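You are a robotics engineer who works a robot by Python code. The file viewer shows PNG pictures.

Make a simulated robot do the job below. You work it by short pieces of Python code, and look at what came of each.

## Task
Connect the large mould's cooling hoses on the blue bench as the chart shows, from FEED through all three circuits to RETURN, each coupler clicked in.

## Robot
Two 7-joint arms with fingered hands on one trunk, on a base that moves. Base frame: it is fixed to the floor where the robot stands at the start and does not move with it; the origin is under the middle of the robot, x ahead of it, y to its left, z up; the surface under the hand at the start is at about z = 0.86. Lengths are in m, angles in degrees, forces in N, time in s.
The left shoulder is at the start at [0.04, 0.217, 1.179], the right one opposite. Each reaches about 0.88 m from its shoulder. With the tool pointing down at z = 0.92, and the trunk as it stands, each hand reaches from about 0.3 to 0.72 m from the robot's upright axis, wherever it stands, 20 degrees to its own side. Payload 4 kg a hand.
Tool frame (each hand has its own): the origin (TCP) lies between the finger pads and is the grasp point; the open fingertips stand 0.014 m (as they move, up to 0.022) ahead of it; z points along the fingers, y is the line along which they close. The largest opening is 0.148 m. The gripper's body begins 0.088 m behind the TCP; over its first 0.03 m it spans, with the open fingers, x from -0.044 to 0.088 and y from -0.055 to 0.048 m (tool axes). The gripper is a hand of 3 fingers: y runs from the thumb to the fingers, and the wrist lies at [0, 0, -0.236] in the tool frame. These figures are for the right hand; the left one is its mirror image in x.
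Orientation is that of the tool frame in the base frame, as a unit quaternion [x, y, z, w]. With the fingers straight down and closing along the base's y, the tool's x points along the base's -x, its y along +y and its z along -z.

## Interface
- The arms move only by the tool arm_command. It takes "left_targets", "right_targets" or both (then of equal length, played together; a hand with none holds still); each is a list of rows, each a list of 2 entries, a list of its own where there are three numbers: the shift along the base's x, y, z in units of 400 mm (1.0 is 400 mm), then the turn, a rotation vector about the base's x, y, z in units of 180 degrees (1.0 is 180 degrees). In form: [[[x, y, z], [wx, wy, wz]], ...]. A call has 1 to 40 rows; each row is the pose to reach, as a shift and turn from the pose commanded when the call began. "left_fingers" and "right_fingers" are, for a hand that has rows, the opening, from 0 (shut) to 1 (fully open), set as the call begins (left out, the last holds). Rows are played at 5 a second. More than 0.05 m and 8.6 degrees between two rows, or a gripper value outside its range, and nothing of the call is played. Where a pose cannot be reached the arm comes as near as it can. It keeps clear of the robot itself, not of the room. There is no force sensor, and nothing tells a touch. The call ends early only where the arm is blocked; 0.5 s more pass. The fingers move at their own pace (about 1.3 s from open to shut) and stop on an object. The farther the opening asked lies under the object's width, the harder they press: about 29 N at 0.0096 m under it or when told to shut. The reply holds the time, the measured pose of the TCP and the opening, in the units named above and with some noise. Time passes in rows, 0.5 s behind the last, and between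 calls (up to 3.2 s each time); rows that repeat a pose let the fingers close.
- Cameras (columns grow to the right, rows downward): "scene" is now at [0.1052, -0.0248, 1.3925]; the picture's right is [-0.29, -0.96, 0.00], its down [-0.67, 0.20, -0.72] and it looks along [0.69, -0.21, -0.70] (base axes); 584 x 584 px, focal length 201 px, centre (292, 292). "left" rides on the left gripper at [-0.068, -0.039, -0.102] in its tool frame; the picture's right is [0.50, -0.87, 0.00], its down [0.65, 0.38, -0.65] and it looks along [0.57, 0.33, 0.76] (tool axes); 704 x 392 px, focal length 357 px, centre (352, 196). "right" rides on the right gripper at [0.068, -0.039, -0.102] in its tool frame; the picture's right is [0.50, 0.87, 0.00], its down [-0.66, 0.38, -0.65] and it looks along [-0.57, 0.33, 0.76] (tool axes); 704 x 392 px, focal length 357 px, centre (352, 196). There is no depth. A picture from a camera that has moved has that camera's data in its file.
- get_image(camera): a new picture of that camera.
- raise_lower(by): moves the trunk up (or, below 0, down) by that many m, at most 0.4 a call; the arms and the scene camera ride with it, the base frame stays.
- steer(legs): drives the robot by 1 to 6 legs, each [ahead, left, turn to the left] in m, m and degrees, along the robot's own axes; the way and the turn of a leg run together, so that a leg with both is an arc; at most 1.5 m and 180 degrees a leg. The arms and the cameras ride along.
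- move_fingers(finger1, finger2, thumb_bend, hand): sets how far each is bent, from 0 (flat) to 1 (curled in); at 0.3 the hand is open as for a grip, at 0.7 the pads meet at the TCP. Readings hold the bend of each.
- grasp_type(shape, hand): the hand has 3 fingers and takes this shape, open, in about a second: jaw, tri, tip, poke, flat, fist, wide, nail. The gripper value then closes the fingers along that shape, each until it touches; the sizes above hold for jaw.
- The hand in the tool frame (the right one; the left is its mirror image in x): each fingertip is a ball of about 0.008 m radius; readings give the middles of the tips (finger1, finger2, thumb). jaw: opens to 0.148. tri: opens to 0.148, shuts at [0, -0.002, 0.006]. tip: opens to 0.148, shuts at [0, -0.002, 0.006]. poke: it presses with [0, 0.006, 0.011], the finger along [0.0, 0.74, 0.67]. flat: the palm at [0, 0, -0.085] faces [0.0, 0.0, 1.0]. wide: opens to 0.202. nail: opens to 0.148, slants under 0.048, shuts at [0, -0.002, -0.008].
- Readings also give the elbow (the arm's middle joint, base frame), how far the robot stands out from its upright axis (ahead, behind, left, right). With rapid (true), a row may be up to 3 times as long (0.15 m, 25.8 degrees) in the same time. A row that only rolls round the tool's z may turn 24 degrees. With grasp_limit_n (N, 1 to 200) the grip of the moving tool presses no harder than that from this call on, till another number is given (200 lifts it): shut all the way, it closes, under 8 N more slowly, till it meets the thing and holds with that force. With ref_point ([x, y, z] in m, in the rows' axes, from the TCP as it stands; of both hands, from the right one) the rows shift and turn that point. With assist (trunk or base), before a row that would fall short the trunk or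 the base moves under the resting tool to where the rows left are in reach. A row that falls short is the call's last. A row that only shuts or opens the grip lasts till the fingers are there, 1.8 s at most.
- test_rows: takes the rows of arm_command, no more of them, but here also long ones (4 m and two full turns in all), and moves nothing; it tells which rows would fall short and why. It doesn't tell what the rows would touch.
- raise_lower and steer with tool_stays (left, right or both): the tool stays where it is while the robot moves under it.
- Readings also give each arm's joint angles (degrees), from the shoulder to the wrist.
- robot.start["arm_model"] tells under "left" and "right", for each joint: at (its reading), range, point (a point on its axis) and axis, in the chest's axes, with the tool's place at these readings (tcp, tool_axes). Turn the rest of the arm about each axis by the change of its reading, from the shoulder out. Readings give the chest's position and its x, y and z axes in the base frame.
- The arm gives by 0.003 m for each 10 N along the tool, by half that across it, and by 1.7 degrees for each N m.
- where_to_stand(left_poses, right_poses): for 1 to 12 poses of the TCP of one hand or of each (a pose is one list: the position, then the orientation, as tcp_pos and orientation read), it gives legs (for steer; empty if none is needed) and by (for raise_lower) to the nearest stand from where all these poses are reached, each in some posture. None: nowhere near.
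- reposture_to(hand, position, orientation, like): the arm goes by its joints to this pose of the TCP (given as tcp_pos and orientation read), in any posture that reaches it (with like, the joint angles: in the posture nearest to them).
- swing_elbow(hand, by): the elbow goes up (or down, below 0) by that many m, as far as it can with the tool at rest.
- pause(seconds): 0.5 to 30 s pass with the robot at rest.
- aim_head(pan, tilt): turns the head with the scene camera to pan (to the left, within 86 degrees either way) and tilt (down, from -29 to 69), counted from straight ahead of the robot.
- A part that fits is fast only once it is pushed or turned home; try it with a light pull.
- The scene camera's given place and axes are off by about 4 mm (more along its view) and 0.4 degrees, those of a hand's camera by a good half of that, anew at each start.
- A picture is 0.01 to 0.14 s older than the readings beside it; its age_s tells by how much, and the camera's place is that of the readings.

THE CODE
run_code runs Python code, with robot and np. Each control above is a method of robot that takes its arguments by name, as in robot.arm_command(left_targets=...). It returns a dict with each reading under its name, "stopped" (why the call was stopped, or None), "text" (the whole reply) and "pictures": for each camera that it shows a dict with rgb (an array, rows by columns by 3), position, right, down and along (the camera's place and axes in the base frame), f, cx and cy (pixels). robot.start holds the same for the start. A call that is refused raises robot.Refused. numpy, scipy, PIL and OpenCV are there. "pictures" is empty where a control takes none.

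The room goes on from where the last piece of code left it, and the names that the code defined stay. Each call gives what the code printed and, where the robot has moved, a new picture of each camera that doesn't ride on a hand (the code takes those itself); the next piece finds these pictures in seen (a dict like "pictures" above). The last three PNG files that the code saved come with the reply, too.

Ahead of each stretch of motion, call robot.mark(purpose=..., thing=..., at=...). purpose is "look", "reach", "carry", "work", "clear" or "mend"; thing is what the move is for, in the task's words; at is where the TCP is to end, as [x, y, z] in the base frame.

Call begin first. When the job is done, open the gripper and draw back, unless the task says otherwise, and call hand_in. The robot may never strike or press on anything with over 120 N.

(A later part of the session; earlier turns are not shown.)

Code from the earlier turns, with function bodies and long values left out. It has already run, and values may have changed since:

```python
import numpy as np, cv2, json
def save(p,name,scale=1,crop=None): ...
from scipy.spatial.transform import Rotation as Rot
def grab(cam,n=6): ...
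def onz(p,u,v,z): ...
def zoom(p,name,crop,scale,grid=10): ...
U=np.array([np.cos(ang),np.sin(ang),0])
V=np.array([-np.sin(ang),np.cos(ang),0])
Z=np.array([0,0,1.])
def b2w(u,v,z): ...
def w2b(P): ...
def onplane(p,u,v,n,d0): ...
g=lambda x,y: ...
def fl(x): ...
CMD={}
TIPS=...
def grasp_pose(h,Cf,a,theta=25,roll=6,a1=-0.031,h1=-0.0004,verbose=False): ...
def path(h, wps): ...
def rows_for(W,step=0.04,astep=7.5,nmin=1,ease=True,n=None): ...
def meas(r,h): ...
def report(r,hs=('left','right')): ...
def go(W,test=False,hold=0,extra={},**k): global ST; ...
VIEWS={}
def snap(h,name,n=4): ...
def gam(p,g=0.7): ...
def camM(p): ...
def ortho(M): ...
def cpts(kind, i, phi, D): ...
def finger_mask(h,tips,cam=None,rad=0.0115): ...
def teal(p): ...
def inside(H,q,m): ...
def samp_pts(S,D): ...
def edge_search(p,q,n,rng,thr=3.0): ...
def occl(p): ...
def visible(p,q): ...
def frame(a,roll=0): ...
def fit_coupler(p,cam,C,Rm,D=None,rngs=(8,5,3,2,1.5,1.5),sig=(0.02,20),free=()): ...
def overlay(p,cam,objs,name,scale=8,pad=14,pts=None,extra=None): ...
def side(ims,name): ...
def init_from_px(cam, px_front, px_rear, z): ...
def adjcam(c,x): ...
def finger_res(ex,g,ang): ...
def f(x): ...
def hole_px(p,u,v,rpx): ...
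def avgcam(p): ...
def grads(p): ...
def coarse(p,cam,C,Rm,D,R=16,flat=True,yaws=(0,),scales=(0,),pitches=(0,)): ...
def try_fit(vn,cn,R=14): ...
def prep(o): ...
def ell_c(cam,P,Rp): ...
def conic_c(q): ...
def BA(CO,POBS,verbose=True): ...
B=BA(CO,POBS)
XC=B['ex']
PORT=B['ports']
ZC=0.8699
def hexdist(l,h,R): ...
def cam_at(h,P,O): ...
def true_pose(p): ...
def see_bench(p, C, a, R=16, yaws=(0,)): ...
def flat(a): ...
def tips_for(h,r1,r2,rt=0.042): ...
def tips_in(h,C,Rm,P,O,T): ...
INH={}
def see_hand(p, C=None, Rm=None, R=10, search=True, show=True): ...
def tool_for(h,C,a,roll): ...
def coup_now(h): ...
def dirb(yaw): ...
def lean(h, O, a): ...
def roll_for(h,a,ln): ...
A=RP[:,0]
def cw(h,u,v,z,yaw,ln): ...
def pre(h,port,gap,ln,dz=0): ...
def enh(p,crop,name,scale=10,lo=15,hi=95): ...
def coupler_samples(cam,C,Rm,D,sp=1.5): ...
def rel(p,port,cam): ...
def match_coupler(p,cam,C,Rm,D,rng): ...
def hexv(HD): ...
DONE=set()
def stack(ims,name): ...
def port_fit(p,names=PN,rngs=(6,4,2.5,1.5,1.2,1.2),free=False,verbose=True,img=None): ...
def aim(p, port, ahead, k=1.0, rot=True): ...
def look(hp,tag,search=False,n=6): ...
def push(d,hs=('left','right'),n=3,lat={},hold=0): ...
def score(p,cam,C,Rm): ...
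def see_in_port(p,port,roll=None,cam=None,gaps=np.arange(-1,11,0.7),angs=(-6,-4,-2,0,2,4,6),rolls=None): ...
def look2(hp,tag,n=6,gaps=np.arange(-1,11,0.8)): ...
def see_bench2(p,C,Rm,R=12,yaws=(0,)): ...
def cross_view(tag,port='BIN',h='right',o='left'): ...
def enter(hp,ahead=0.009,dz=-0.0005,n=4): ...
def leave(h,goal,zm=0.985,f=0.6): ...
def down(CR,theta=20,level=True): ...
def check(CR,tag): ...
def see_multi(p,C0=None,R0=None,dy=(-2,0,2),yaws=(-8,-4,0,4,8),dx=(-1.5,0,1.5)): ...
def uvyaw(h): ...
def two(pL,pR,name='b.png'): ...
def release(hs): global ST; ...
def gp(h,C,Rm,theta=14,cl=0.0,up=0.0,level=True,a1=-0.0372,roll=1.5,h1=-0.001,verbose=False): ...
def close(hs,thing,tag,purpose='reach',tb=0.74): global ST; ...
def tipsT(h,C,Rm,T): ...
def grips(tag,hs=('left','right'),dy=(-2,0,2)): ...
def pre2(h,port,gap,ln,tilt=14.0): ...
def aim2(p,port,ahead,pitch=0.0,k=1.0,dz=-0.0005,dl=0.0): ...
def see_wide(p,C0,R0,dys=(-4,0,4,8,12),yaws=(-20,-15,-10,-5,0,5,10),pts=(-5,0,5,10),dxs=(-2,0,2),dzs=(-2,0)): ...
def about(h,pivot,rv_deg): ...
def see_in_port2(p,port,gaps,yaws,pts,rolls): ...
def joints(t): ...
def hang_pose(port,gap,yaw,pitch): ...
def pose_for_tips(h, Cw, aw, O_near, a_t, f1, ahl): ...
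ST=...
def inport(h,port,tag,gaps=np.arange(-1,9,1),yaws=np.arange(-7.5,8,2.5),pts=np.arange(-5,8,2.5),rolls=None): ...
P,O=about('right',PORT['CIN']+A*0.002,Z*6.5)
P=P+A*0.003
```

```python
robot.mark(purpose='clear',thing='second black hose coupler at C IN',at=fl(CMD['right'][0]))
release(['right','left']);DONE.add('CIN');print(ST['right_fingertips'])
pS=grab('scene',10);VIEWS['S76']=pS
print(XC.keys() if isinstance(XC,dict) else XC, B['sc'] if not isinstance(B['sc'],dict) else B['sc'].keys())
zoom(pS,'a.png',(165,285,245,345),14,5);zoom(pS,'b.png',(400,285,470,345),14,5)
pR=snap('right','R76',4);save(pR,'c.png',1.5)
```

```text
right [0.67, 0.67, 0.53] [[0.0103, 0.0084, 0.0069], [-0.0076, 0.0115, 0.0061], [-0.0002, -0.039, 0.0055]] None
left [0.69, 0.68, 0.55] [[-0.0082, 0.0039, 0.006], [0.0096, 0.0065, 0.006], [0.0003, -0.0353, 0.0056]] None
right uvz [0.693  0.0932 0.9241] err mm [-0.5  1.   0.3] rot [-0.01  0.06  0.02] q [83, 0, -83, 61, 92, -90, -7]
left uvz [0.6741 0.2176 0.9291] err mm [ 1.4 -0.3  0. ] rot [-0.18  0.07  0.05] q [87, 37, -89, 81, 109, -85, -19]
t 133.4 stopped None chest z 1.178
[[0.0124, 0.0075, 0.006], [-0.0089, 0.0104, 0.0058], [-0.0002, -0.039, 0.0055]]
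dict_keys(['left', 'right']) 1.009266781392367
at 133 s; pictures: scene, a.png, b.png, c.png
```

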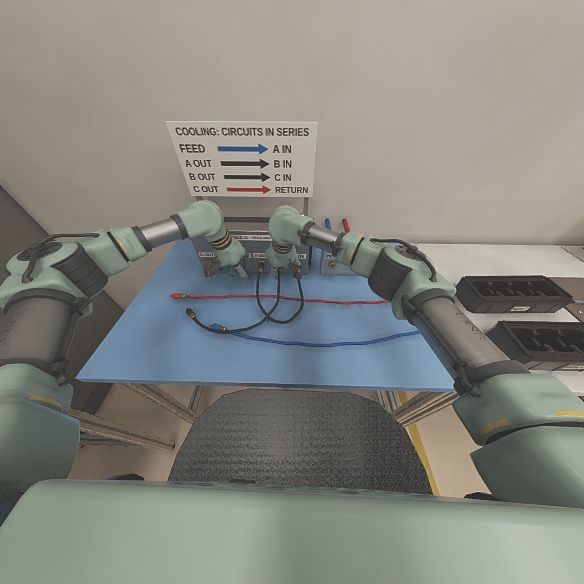

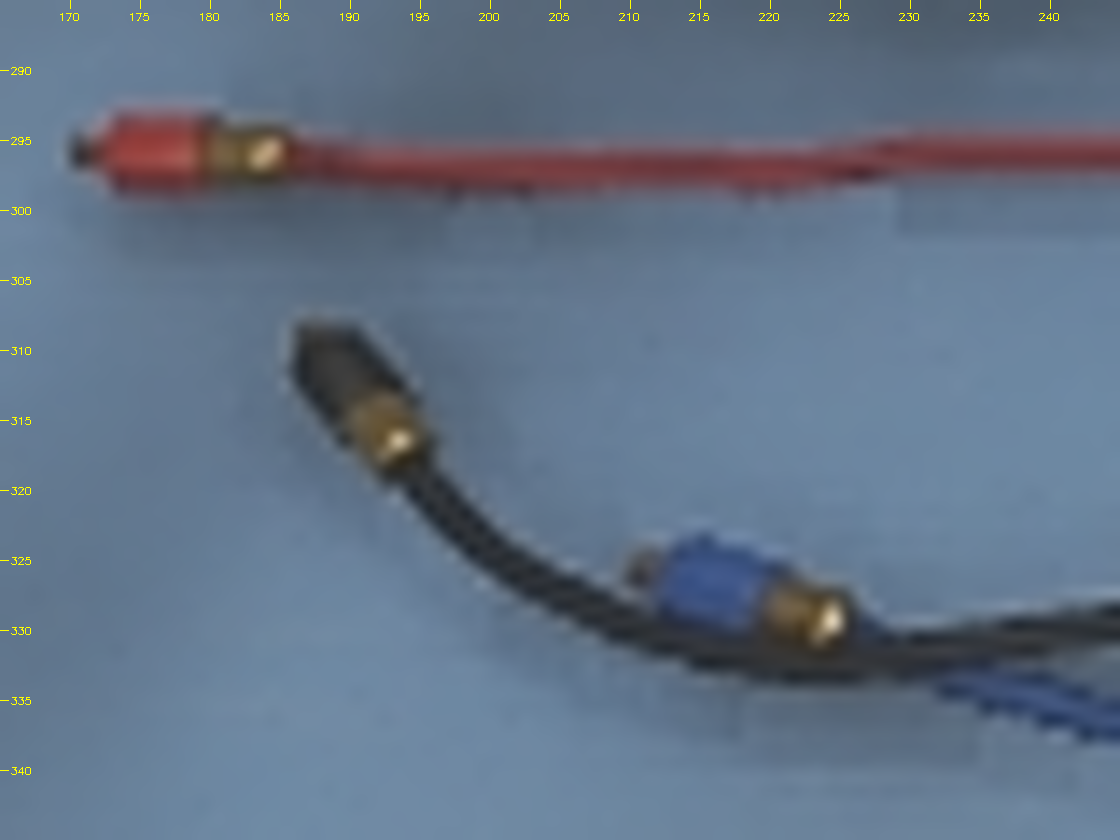

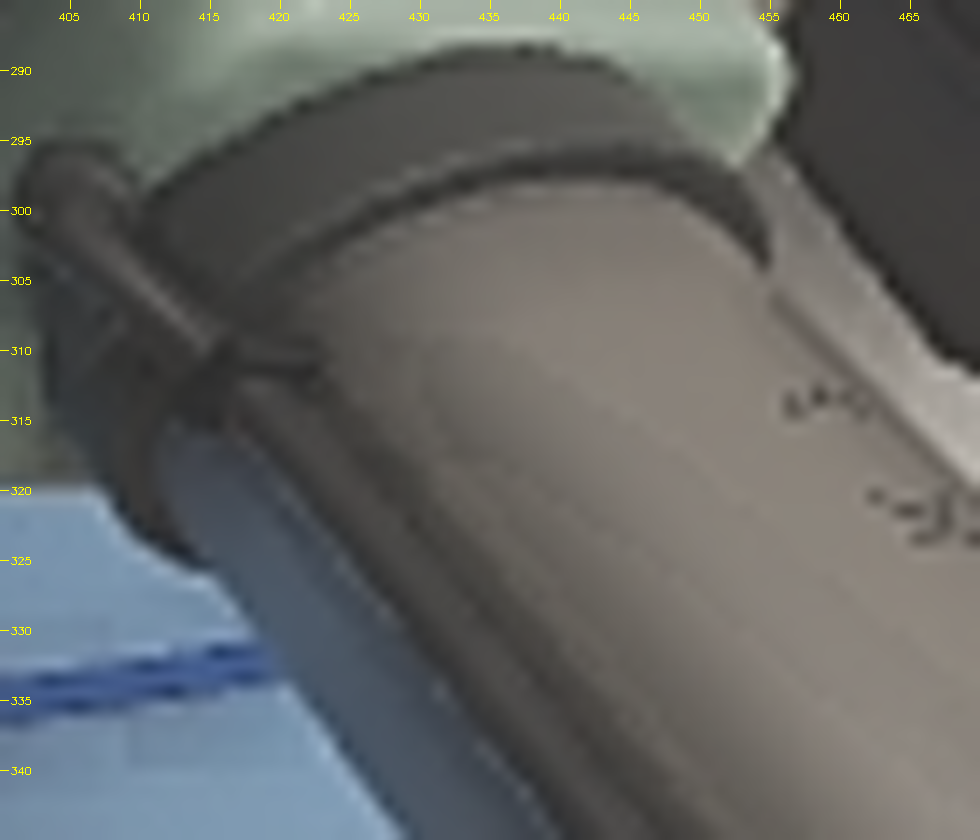

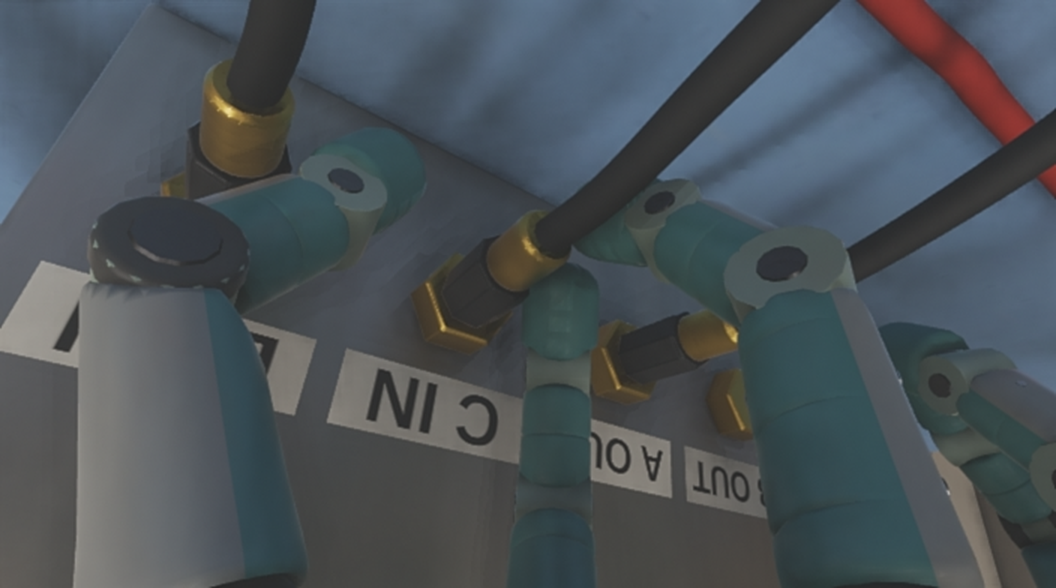

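```python
off=B['cs']['redL'][0]-onz(pS,173,296,ZC);print('scene offset at redL',w2b(off)*1e3)
def from_px(p,a,b,off):
    F=onz(p,*a,ZC)+off;E=onz(p,*b,ZC)+off;ax=flat(F-E);M=(F+E)/2;C=M+ax*0.0209;print(w2b(C),'len',np.linalg.norm(F-E).round(4),'yaw',np.degrees(np.arctan2(ax@V,ax@U)).round(1));return C,frame(ax)
Cl,Rl=from_px(pS,(187.7,309.8),(194.0,317.3),off)
Cr,Rr=from_px(pS,(450.0,329.0),(436.3,329.6),off*0)
def gp(h,C,Rm,theta=19,cl=0.0,up=0.0,level=True,a1=-0.0347,roll=1.5,h1=0.0013,verbose=False):
    a=flat(Rm[:,0]) if level else Rm[:,0]
    P,O=grasp_pose(h,C,a,theta=theta,roll=roll,a1=a1,h1=h1,verbose=verbose);return P+O[:,1]*cl+Z*up,O
gl=gp('left',Cl,Rl,cl=0.004,up=0.022,verbose=True);gr=gp('right',Cr,Rr,cl=0.004,up=0.026)
P0,O0=CMD['right']
WR=[(P0+V*0.012,O0),(P0+V*0.013+Z*0.022-U*0.004,O0),(P0+V*0.002+Z*0.055-U*0.03,O0),(b2w(0.57,-0.22,0.985),(Rot.from_matrix(gr[1]@O0.T)**0.62).as_matrix()@O0),gr]
P0,O0=CMD['left']
WL=[(P0+Z*0.012-U*0.03+V*0.02,O0),(b2w(0.57,0.32,0.935),(Rot.from_matrix(gl[1]@O0.T)**0.7).as_matrix()@O0),gl]
rows=rows_for({'left':WL,'right':WR});print([ (w2b(np.array(r[0])*400)).round(1).tolist() for r in rows['right_targets'][:4]])
go({'left':WL,'right':WR},test=True)
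```

```text
scene offset at redL [-4.52    3.5427 -0.0222]
[0.5485 0.3833 0.8699] len 0.0435 yaw 47.1
[ 0.5028 -0.4459  0.8699] len 0.0429 yaw -85.5
left psi -0.8 tips a,l,h mm [[-34.7, -15.3, 1.3], [-18.3, -16.4, 7.0], [-28.3, 28.1, 2.4]] thumb shut [-28.2  18.    2.7]
[[-0.1, 12.3, 0.4], [-3.2, 13.2, 18.3], [-11.2, 10.3, 37.2], [-26.3, 3.8, 53.6]]
25 rows: every row is in reach
left fingertips at the last pose, as now bent (base frame): [[0.613, 0.183, 0.893], [0.628, 0.19, 0.899], [0.598, 0.22, 0.894]]
right fingertips at the last pose, as now bent (base frame): [[0.391, -0.533, 0.896], [0.388, -0.553, 0.904], [0.342, -0.534, 0.898]]
at 133 s; pictures: scene
```

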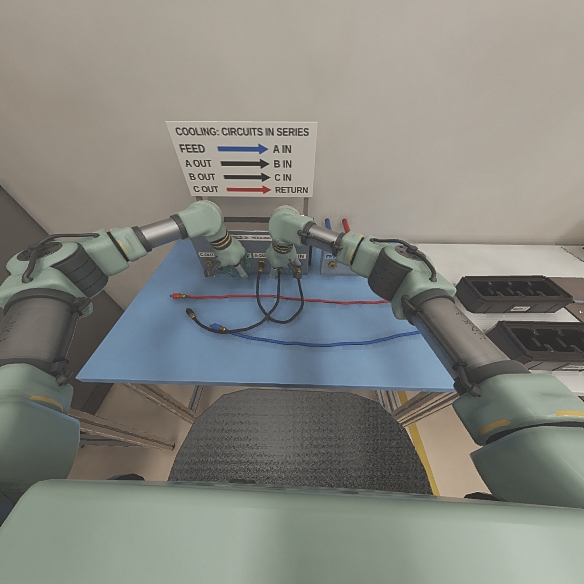

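```python
Cr=b2w(0.501,-0.440,ZC);gr=gp('right',Cr,Rr,cl=0.004,up=0.026);WR[-1]=gr
robot.mark(purpose='reach',thing='second black hose, loose coupler; right hand on to the blue hose',at=fl(gl[0]))
go({'left':WL,'right':WR},extra={'grasp_limit_n':200})
print(ST['left_bend'],ST['left_fingertips'],ST['right_bend'],ST['right_fingertips'])
pL=snap('left','L77',6);pR=snap('right','R77',6);two(pL,pR)
Cl,Rl,i1=see_bench2(pL,Cl,Rl,R=30,yaws=(-10,-5,0,5,10))
Cr,Rr,i2=see_bench2(pR,Cr,Rr,R=40,yaws=(-10,-5,0,5,10))
side([i1,i2],'a.png');print(np.degrees(np.arcsin(Rl[2,1])),np.degrees(np.arcsin(Rr[2,1])))
```

```text
24 rows
left uvz [0.5384 0.3495 0.9013] err mm [-0.6 -2.1  0.1] rot [-0.1   0.03 -0.02] q [93, 55, -105, 115, 98, -99, 52]
right uvz [ 0.5141 -0.4086  0.9047] err mm [ 0.8  0.6 -0.6] rot [-0.16  0.02  0.03] q [97, 60, -109, 105, 108, -106, 77]
t 139.7 stopped None chest z 1.1797
[0.69, 0.68, 0.53] [[-0.0082, 0.0039, 0.006], [0.0096, 0.0065, 0.006], [0.0001, -0.0387, 0.006]] [0.69, 0.68, 0.53] [[0.0096, 0.005, 0.0052], [-0.0106, 0.0056, 0.006], [-0.0002, -0.039, 0.0055]]
left coupler [0.5472 0.3829 0.8706] axis [0.6991 0.715  0.0082] n 196 rms 0.23 track mm [-0.8 -1.2 -0.3] tips [[-33.6, -20.5, 22.7], [-16.6, -22.3, 28.4], [-27.4, 22.4, 24.0]]
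right coupler [ 0.4995 -0.4336  0.87  ] axis [ 0.1112 -0.9937  0.0108] n 204 rms 0.28 track mm [ 1.2  0.6 -0.4] tips [[-29.5, -22.0, 27.6], [-10.1, -21.5, 33.3], [-22.1, 22.5, 29.2]]
-2.502512249436743 0.2130362318498429
at 140 s; pictures: scene, b.png, a.png
```

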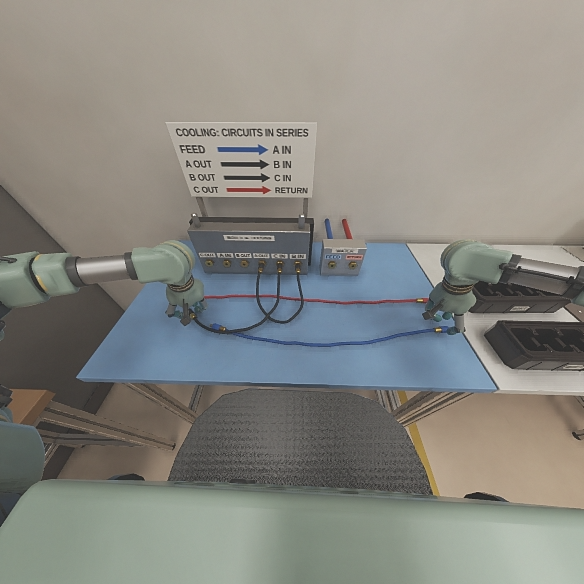

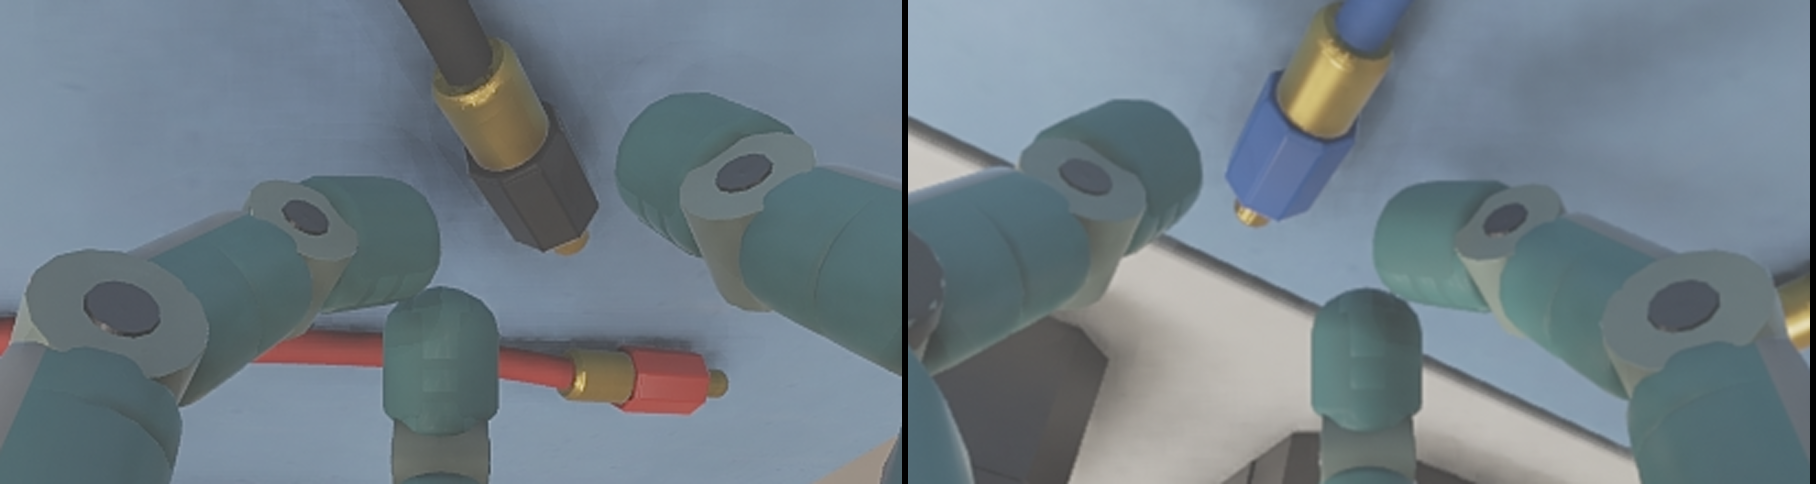

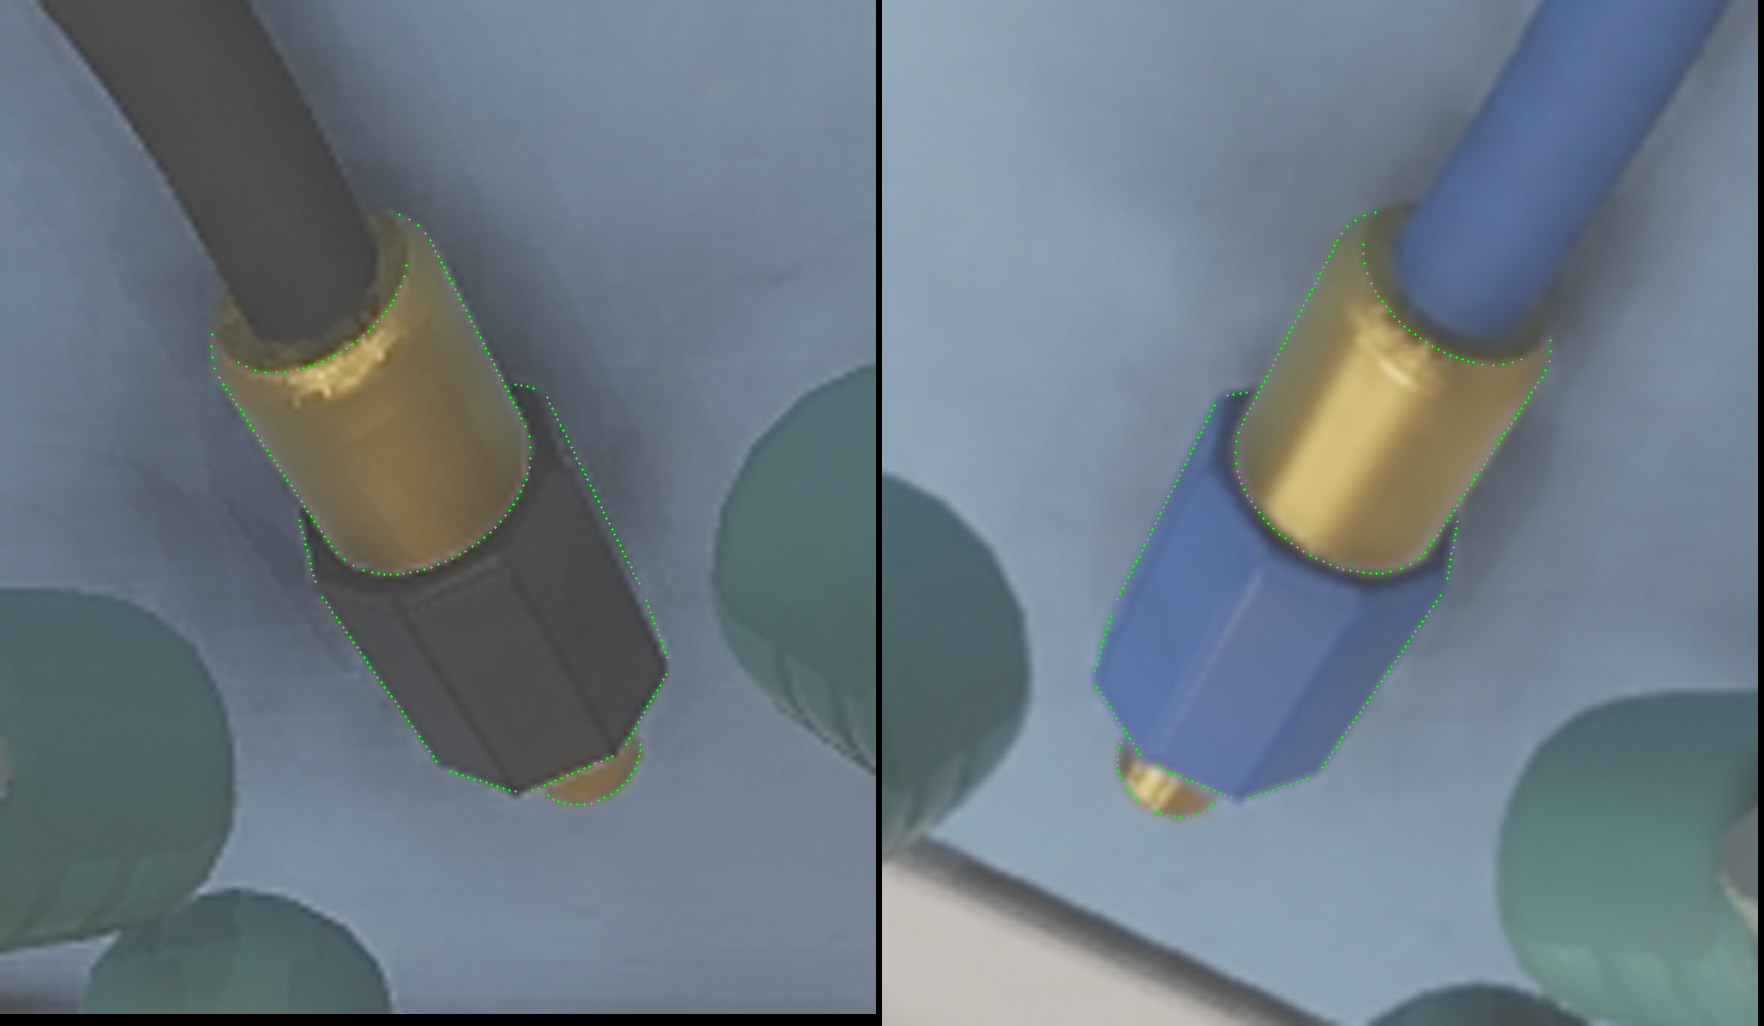

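```python
GP=dict(theta=18.5,a1=-0.0333,roll=1.0,h1=0.0009)
Cl[2]=0.8695
gp('left',Cl,Rl,verbose=True,**GP)
W={'left':[gp('left',Cl,Rl,cl=0.003,up=0.007,**GP),gp('left',Cl,Rl,cl=0.0005,**GP)]}
robot.mark(purpose='reach',thing='second black hose, loose coupler',at=fl(W['left'][-1][0]))
go(W,nmin=4)
CR=check({'left':(Cl,Rl)},'78')
def kin(h,p):
    P,O=true_pose(p);T=P+TIPS[h]@O.T;print(h,'nominal tips above axis (kinematics)',((T[:,2]-ZC)*1e3).round(1))
kin('left',VIEWS['L78']);print(tipsT('left',*INH['left'],TIPS['left']))
```

```text
left psi -0.4 tips a,l,h mm [[-33.3, -15.3, 0.9], [-16.9, -16.6, 6.4], [-26.6, 28.0, 2.4]] thumb shut [-26.5  18.    2.6]
4 rows
left uvz [0.535  0.3544 0.8785] err mm [-0.5 -0.4  0.1] rot [-0.17  0.1   0.38] q [90, 55, -105, 114, 95, -97, 49]
t 141.1 stopped None chest z 1.1797
left coupler [0.5463 0.3826 0.8699] axis [0.6971 0.7169 0.0118] n 191 rms 0.29 track mm [-0.8 -0.8 -0.7] tips [[-33.3, -15.8, 0.6], [-16.3, -18.1, 6.1], [-25.7, 26.9, 2.3]]
left nominal tips above axis (kinematics) [-0.2  5.3  1.3]
[[-32.5, -16.1, 0.6], [-16.0, -17.5, 5.9], [-25.8, 27.2, 2.7]]
at 141 s; pictures: scene, a.png
```

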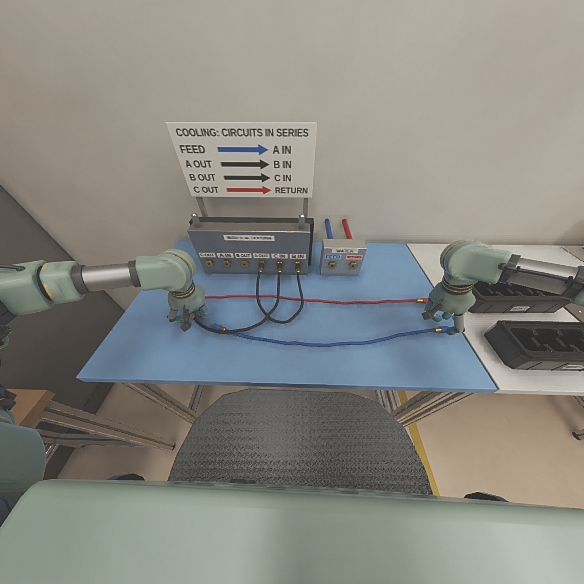

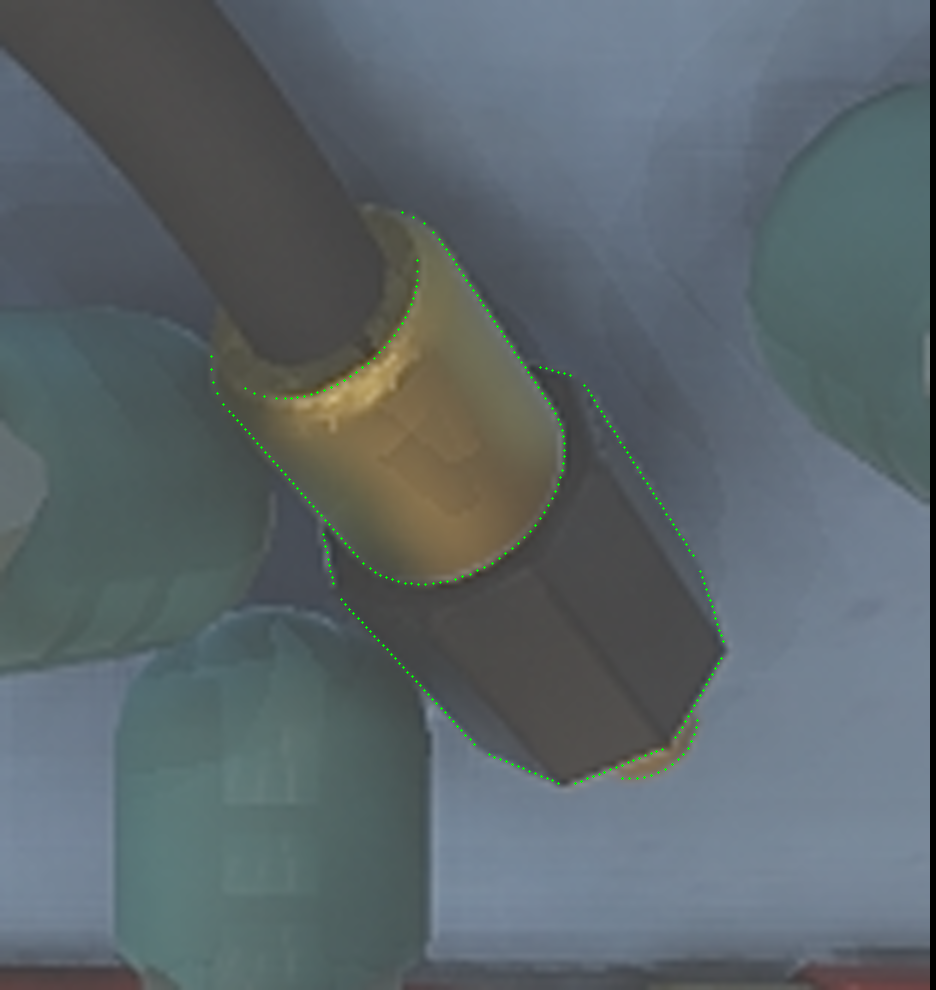

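```python
P,O=CMD['left'];P=P+Z*0.0009-flat(Rl[:,0])*0.0012
robot.mark(purpose='reach',thing='second black hose, loose coupler',at=fl(P))
go({'left':[(P,O)]},nmin=1)
CR=check(CR,'79');kin('left',VIEWS['L79']);print(tipsT('left',*INH['left'],TIPS['left']))
def close(hs,thing,tag,purpose='reach',tb=0.74):
    global ST
    ims=[]
    for h in hs:
        robot.mark(purpose=purpose,thing=thing,at=fl(CMD[h][0]))
        r=robot.move_fingers(thumb_bend=tb,hand=h);ST=r
        print(h,r[h+'_bend'],r[h+'_fingertips'],r['stopped'])
    report(r,hs)
    for h in hs:
        C,Rm=INH[h];INH[h]=(np.array([C[0],-0.005,C[2]+0.0008]),Rm)
        p=snap(h,h[0].upper()+tag,6);ims.append(see_multi(p,dy=(-4,-2,0,2,4)));print('    tool-frame tips',tipsT(h,*INH[h],ST[h+'_fingertips']),ST[h+'_fingertips'])
    side(ims,'a.png')
close(['left'],'second black hose, loose coupler','80')
```

```text
1 rows
left uvz [0.5351 0.3523 0.8793] err mm [ 0.4 -1.6  0. ] rot [-0.17  0.1   0.38] q [90, 56, -105, 114, 95, -97, 49]
t 141.6 stopped None chest z 1.1798
left coupler [0.5466 0.3818 0.8702] axis [0.6969 0.717  0.0133] n 190 rms 0.28 track mm [-0.  -0.8  0.1] tips [[-34.1, -15.0, 1.3], [-17.1, -17.4, 6.8], [-26.6, 27.7, 3.0]]
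left nominal tips above axis (kinematics) [1.5 7.  3. ]
[[-33.3, -15.4, 1.3], [-16.8, -16.7, 6.6], [-26.7, 27.9, 3.5]]
left [0.68, 0.66, 0.69] [[-0.0076, 0.0084, 0.0054], [0.0101, 0.0111, 0.007], [0.0002, -0.0151, 0.0086]] None
left uvz [0.5354 0.3531 0.8811] err mm [ 0.7 -0.9  1.8] rot [-0.1   0.02  0.27] q [90, 56, -105, 114, 95, -97, 49]
t 143.1 stopped None chest z 1.1798
left in hand [25.37 -1.8  19.44] axis [0.953  0.0409 0.3002] | world yaw 43.9 pitch 1.0 roll 4.0 n 105 rms 0.23
    tips [[-35.2, -11.3, 4.5], [-17.8, -12.9, 8.5], [-27.8, 12.4, 1.7]] [0.68, 0.66, 0.69]
    tool-frame tips [[-35.2, -11.6, 3.6], [-17.8, -13.5, 7.5], [-27.8, 12.2, 2.6]] [[-0.0076, 0.0084, 0.0054], [0.0101, 0.0111, 0.007], [0.0002, -0.0151, 0.0086]]
at 143 s; pictures: scene, a.png
```

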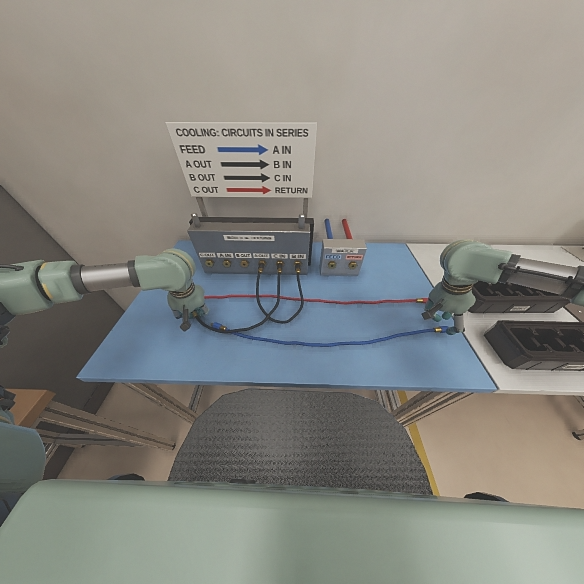

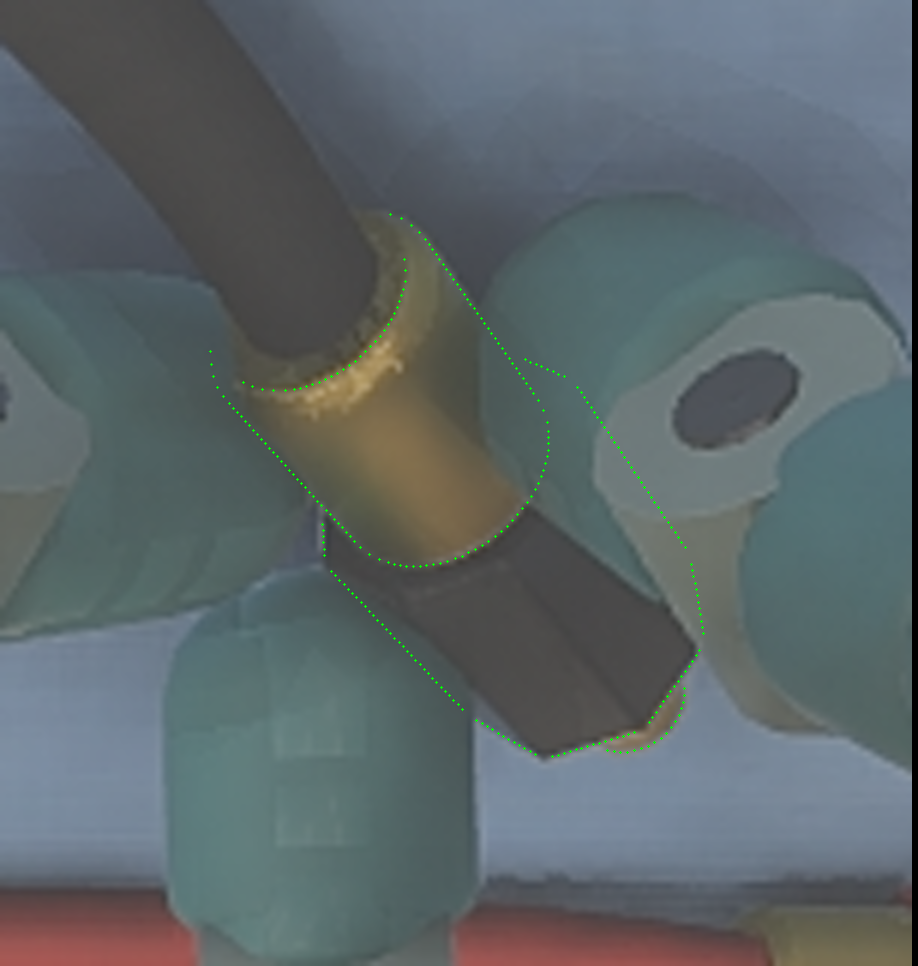

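```python
P,O=CMD['left'];P=P+Z*0.018-V*0.006+U*0.004
robot.mark(purpose='carry',thing='second black hose coupler to B OUT',at=fl(P))
go({'left':[(P,O)]},nmin=3)
grips('81',['left'])
```

```text
3 rows
left uvz [0.537  0.3472 0.8982] err mm [-1.7 -0.8  0.9] rot [-0.17  0.1   0.38] q [92, 55, -105, 114, 98, -99, 50]
t 144.2 stopped None chest z 1.1797
left in hand [25.67 -1.82 19.89] axis [0.954  0.0466 0.2961] | world yaw 43.6 pitch 1.1 roll 3.8 n 104 rms 0.32
    tips [[-35.6, -11.5, 5.0], [-18.1, -13.1, 8.9], [-28.3, 12.2, 2.2]] [0.68, 0.66, 0.69]
    tool-frame tips [[-35.6, -11.8, 4.2], [-18.1, -13.7, 7.9], [-28.3, 12.0, 3.1]] [[-0.0076, 0.0084, 0.0054], [0.0101, 0.0111, 0.007], [0.0002, -0.0151, 0.0086]]
at 144 s; pictures: scene, a.png, b.png
```

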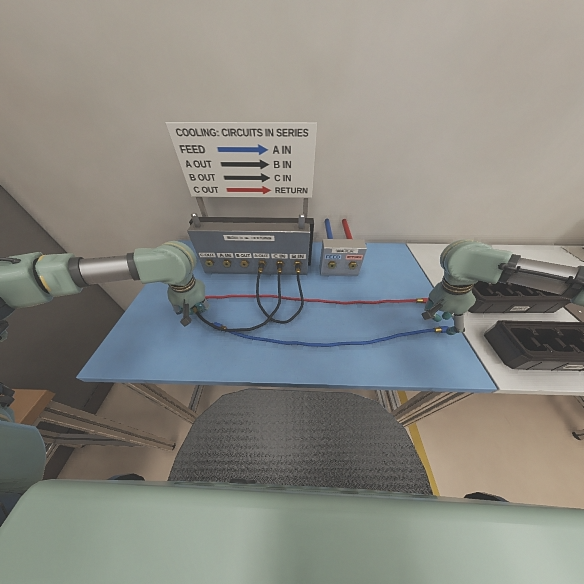

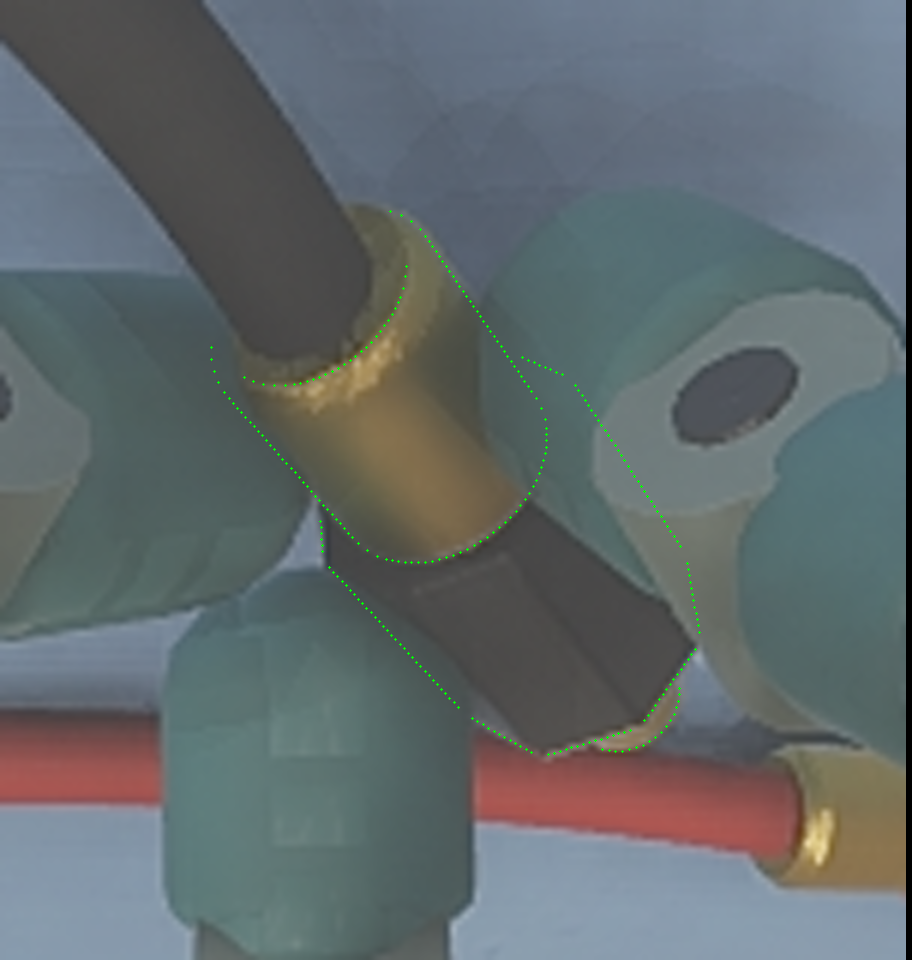

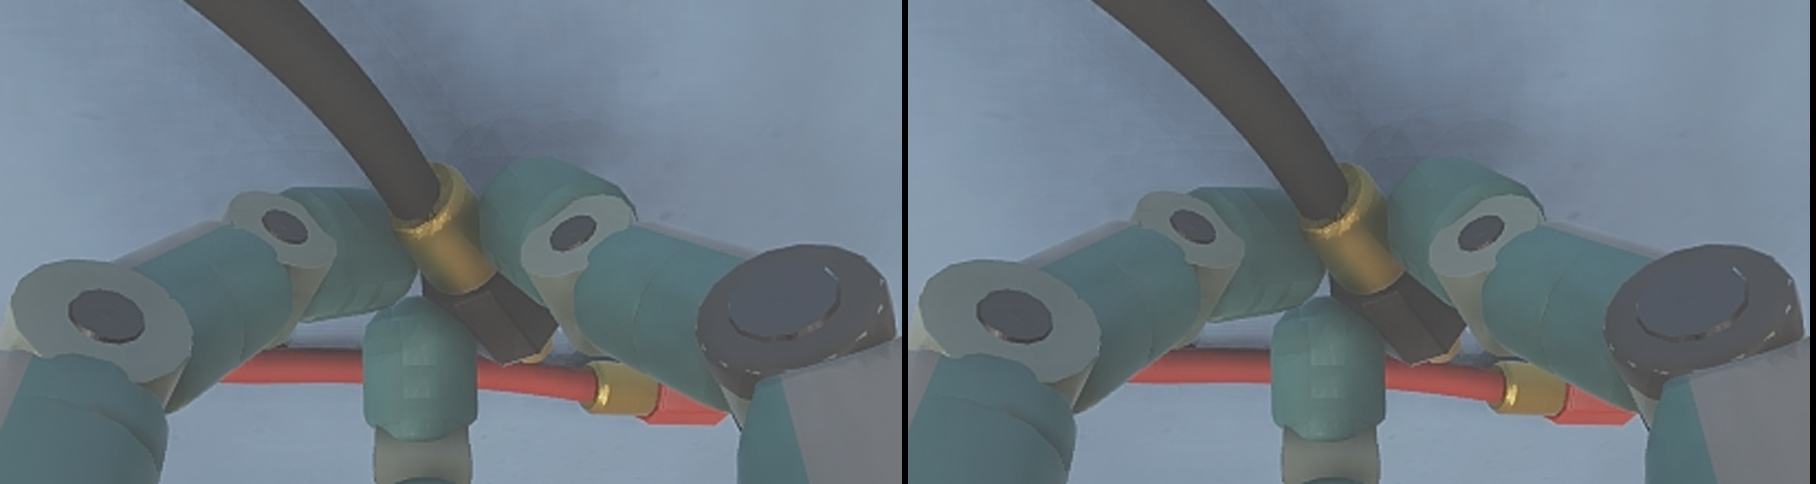

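```python
W={'left':[cw('left',.555,.355,.95,36,1),cw('left',.63,.28,.962,16,2),cw('left',.685,.230,.932,3,3),pre2('left','BOUT',0.009,3,tilt=19)]}
rows=rows_for(W);t=robot.test_rows(**rows)['text'];print(t)
if 'every row is in reach' in t:
    robot.mark(purpose='carry',thing='second black hose coupler to B OUT',at=fl(W['left'][-1][0]))
    go(W,step=0.03)
    print(ST['left_fingertips'])
    ps=look({'left':'BOUT'},'82');print(tipsT('left',*INH['left'],ST['left_fingertips']))
```

```text
every row is in reach
left fingertips at the last pose, as now bent (base frame): [[0.704, 0.018, 0.923], [0.721, 0.012, 0.928], [0.718, 0.039, 0.921]]
12 rows
left uvz [0.677  0.2194 0.9289] err mm [-0.2 -1.9 -1.5] rot [-0.03  0.08  0.15] q [86, 36, -89, 86, 100, -89, -8]
t 147.3 stopped None chest z 1.1801
[[-0.0076, 0.0084, 0.0054], [0.0101, 0.0111, 0.007], [0.0002, -0.0151, 0.0086]]
left in hand [25.37 -2.17 19.66] axis [0.9531 0.0443 0.2995] | world yaw 0.4 pitch 1.5 roll 0.4 n 96 rms 0.35
    tips [[-35.2, -11.8, 4.6], [-17.8, -13.5, 8.5], [-27.9, 11.9, 2.1]] [0.68, 0.66, 0.69]
left cam shift [0.45 0.24 0.57 0.02 0.14 0.08 0.1  0.04 0.   0.27] {'COUT': (0, 29, 0.14), 'AIN': (31, 80, 0.15), 'BOUT': (35, 60, 0.15), 'AOUT': (0, 24, 0.21), 'CIN': (0, 19, 0.12)}
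left BOUT nose tip (ahead,left,up) mm [-9.09 -0.79 -0.95] yaw 0.3 pitch 1.5 | tcp-cmd [ 0.3 -1.3 -1. ]
[[-35.2, -12.1, 3.9], [-17.8, -14.0, 7.7], [-27.9, 11.7, 2.8]]
at 147 s; pictures: scene, a.png, b.png
```

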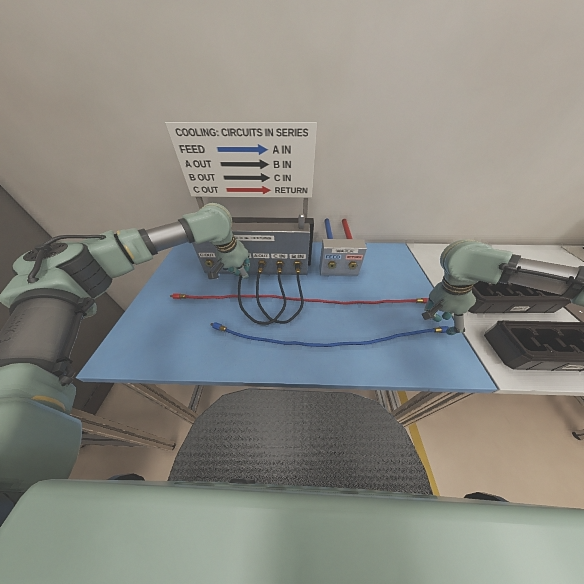

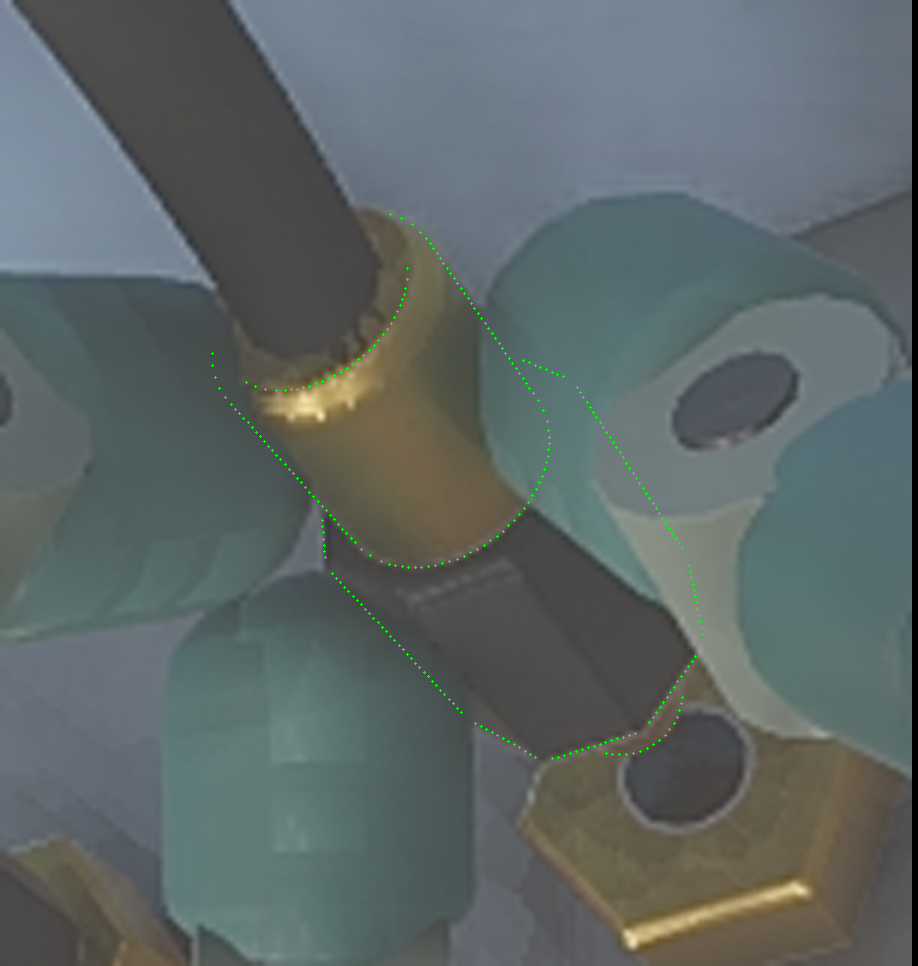

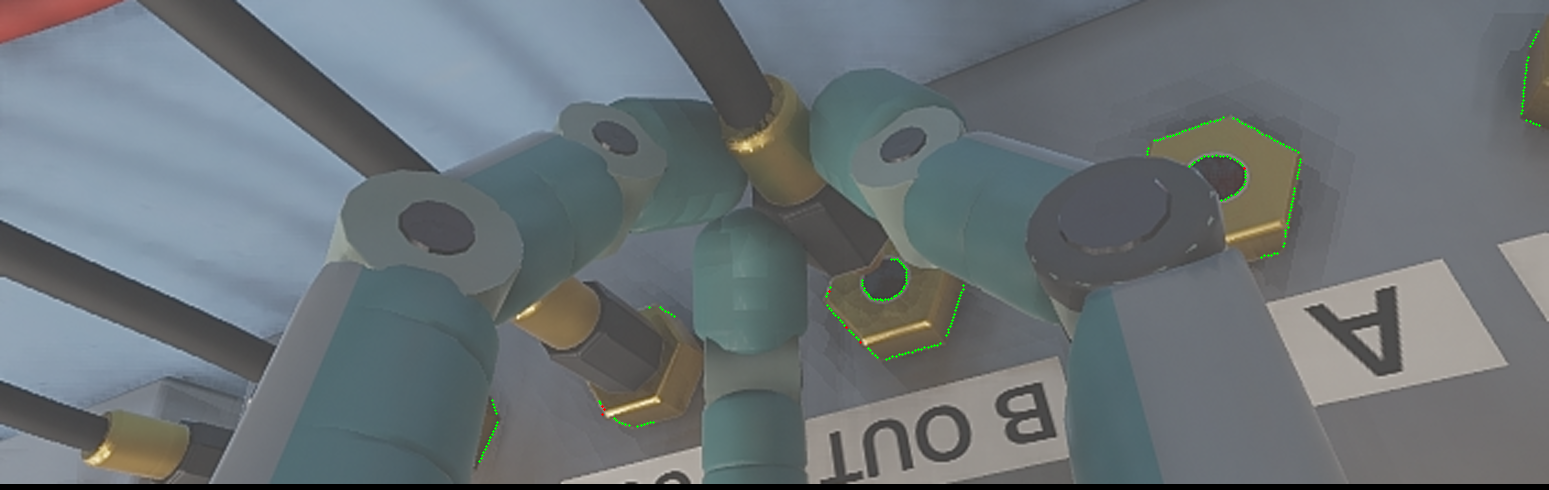

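```python
def enter2(hp,ahead=0.009,pitch=1.5,dz=-0.0006,k=0.7):
    W={}
    for h,port in hp.items():
        P,O=aim2(ps[h],port,ahead,pitch=pitch[h] if isinstance(pitch,dict) else pitch,k=k,dz=dz);W[h]=[(P-A*(ahead+0.003),O),(P,O)]
    return W
W=enter2({'left':'BOUT'})
robot.mark(purpose='work',thing='second black hose coupler into B OUT',at=fl(W['left'][-1][0]))
go(W,nmin=4,ease=False);print(ST['left_bend'],ST['left_fingertips'])
side([inport('left','BOUT','83',gaps=np.arange(2,12,1))],'a.png')
```

```text
left BOUT nose tip (ahead,left,up) mm [-9.09 -0.79 -0.95] yaw 0.3 pitch 1.5 | tcp-cmd [ 0.3 -1.3 -1. ]
4 rows
left uvz [0.6925 0.2209 0.9296] err mm [-2.9 -1.  -0.9] rot [0.09 0.28 0.11] q [86, 34, -88, 80, 101, -89, -13]
t 148.8 stopped None chest z 1.18
[0.68, 0.67, 0.69] [[-0.009, 0.0081, 0.0065], [0.0091, 0.0108, 0.0076], [-0.0003, -0.0162, 0.0095]]
left BOUT front [-4.98 -0.05 -0.37] axis at mouth [-0.12 -0.04] yaw -0.9 pitch 3.7 roll -1.2 score 3.25 rms 0.29 84
left BOUT front [-4.89 -0.07 -0.42] axis at mouth [-0.15 -0.1 ] yaw -0.9 pitch 3.7 roll -1.4 score 3.27 rms 0.3 85
left BOUT front [-4.86 -0.08 -0.43] axis at mouth [-0.16 -0.11] yaw -0.9 pitch 3.7 roll -1.3 score 3.27 rms 0.29 85
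   in hand [25.7 -2.1 19.2] tips [[-36.1, -12.3, 3.5], [-18.2, -13.9, 7.1], [-28.4, 12.5, 2.4]] tcp-cmd [-2.6 -0.9 -0.6]
at 149 s; pictures: scene, a.png
```

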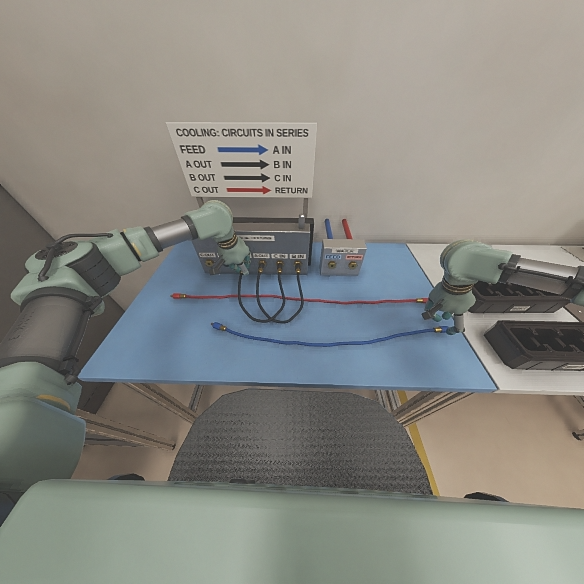

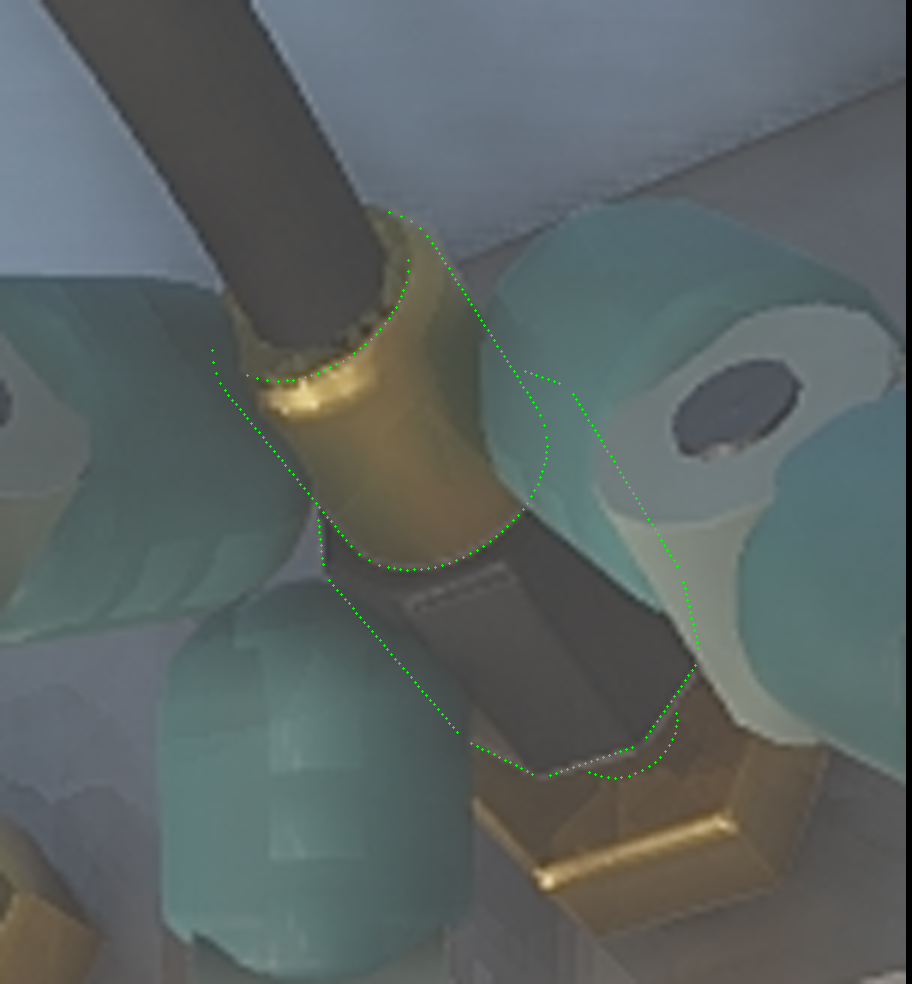

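```python
robot.mark(purpose='work',thing='second black hose coupler into B OUT',at=fl(CMD['left'][0]+A*0.0105))
push(0.0105,['left'],n=4,lat={'left':(0,1.2)});print(ST['left_bend'],ST['left_fingertips'])
side([inport('left','BOUT','84',gaps=np.arange(-2,7,1),pts=np.arange(-2.5,11,2.5))],'a.png')
```

```text
4 rows
left uvz [0.6991 0.2205 0.9312] err mm [-6.8 -1.4 -0.5] rot [-0.09  0.84 -0.04] q [86, 33, -88, 77, 102, -89, -15]
t 150.3 stopped None chest z 1.1806
[0.67, 0.67, 0.69] [[-0.0092, 0.0068, 0.0062], [0.0095, 0.0095, 0.0077], [-0.0003, -0.0162, 0.0095]]
left BOUT front [ 0.81  0.03 -0.03] axis at mouth [ 0.05 -0.06] yaw -1.2 pitch 2.1 roll 2.4 score 3.02 rms 0.29 85
left BOUT front [ 0.72  0.07 -0.  ] axis at mouth [ 0.08 -0.03] yaw -1.2 pitch 2.0 roll 2.5 score 3.02 rms 0.3 85
left BOUT front [ 0.81 -0.   -0.01] axis at mouth [ 0.01 -0.04] yaw -1.3 pitch 2.1 roll 2.4 score 3.02 rms 0.28 84
   in hand [24.7 -2.3 19.4] tips [[-35.5, -11.4, 3.5], [-17.0, -12.8, 7.3], [-27.6, 12.2, 2.3]] tcp-cmd [-6.5 -0.9 -0.6]
at 150 s; pictures: scene, a.png
```

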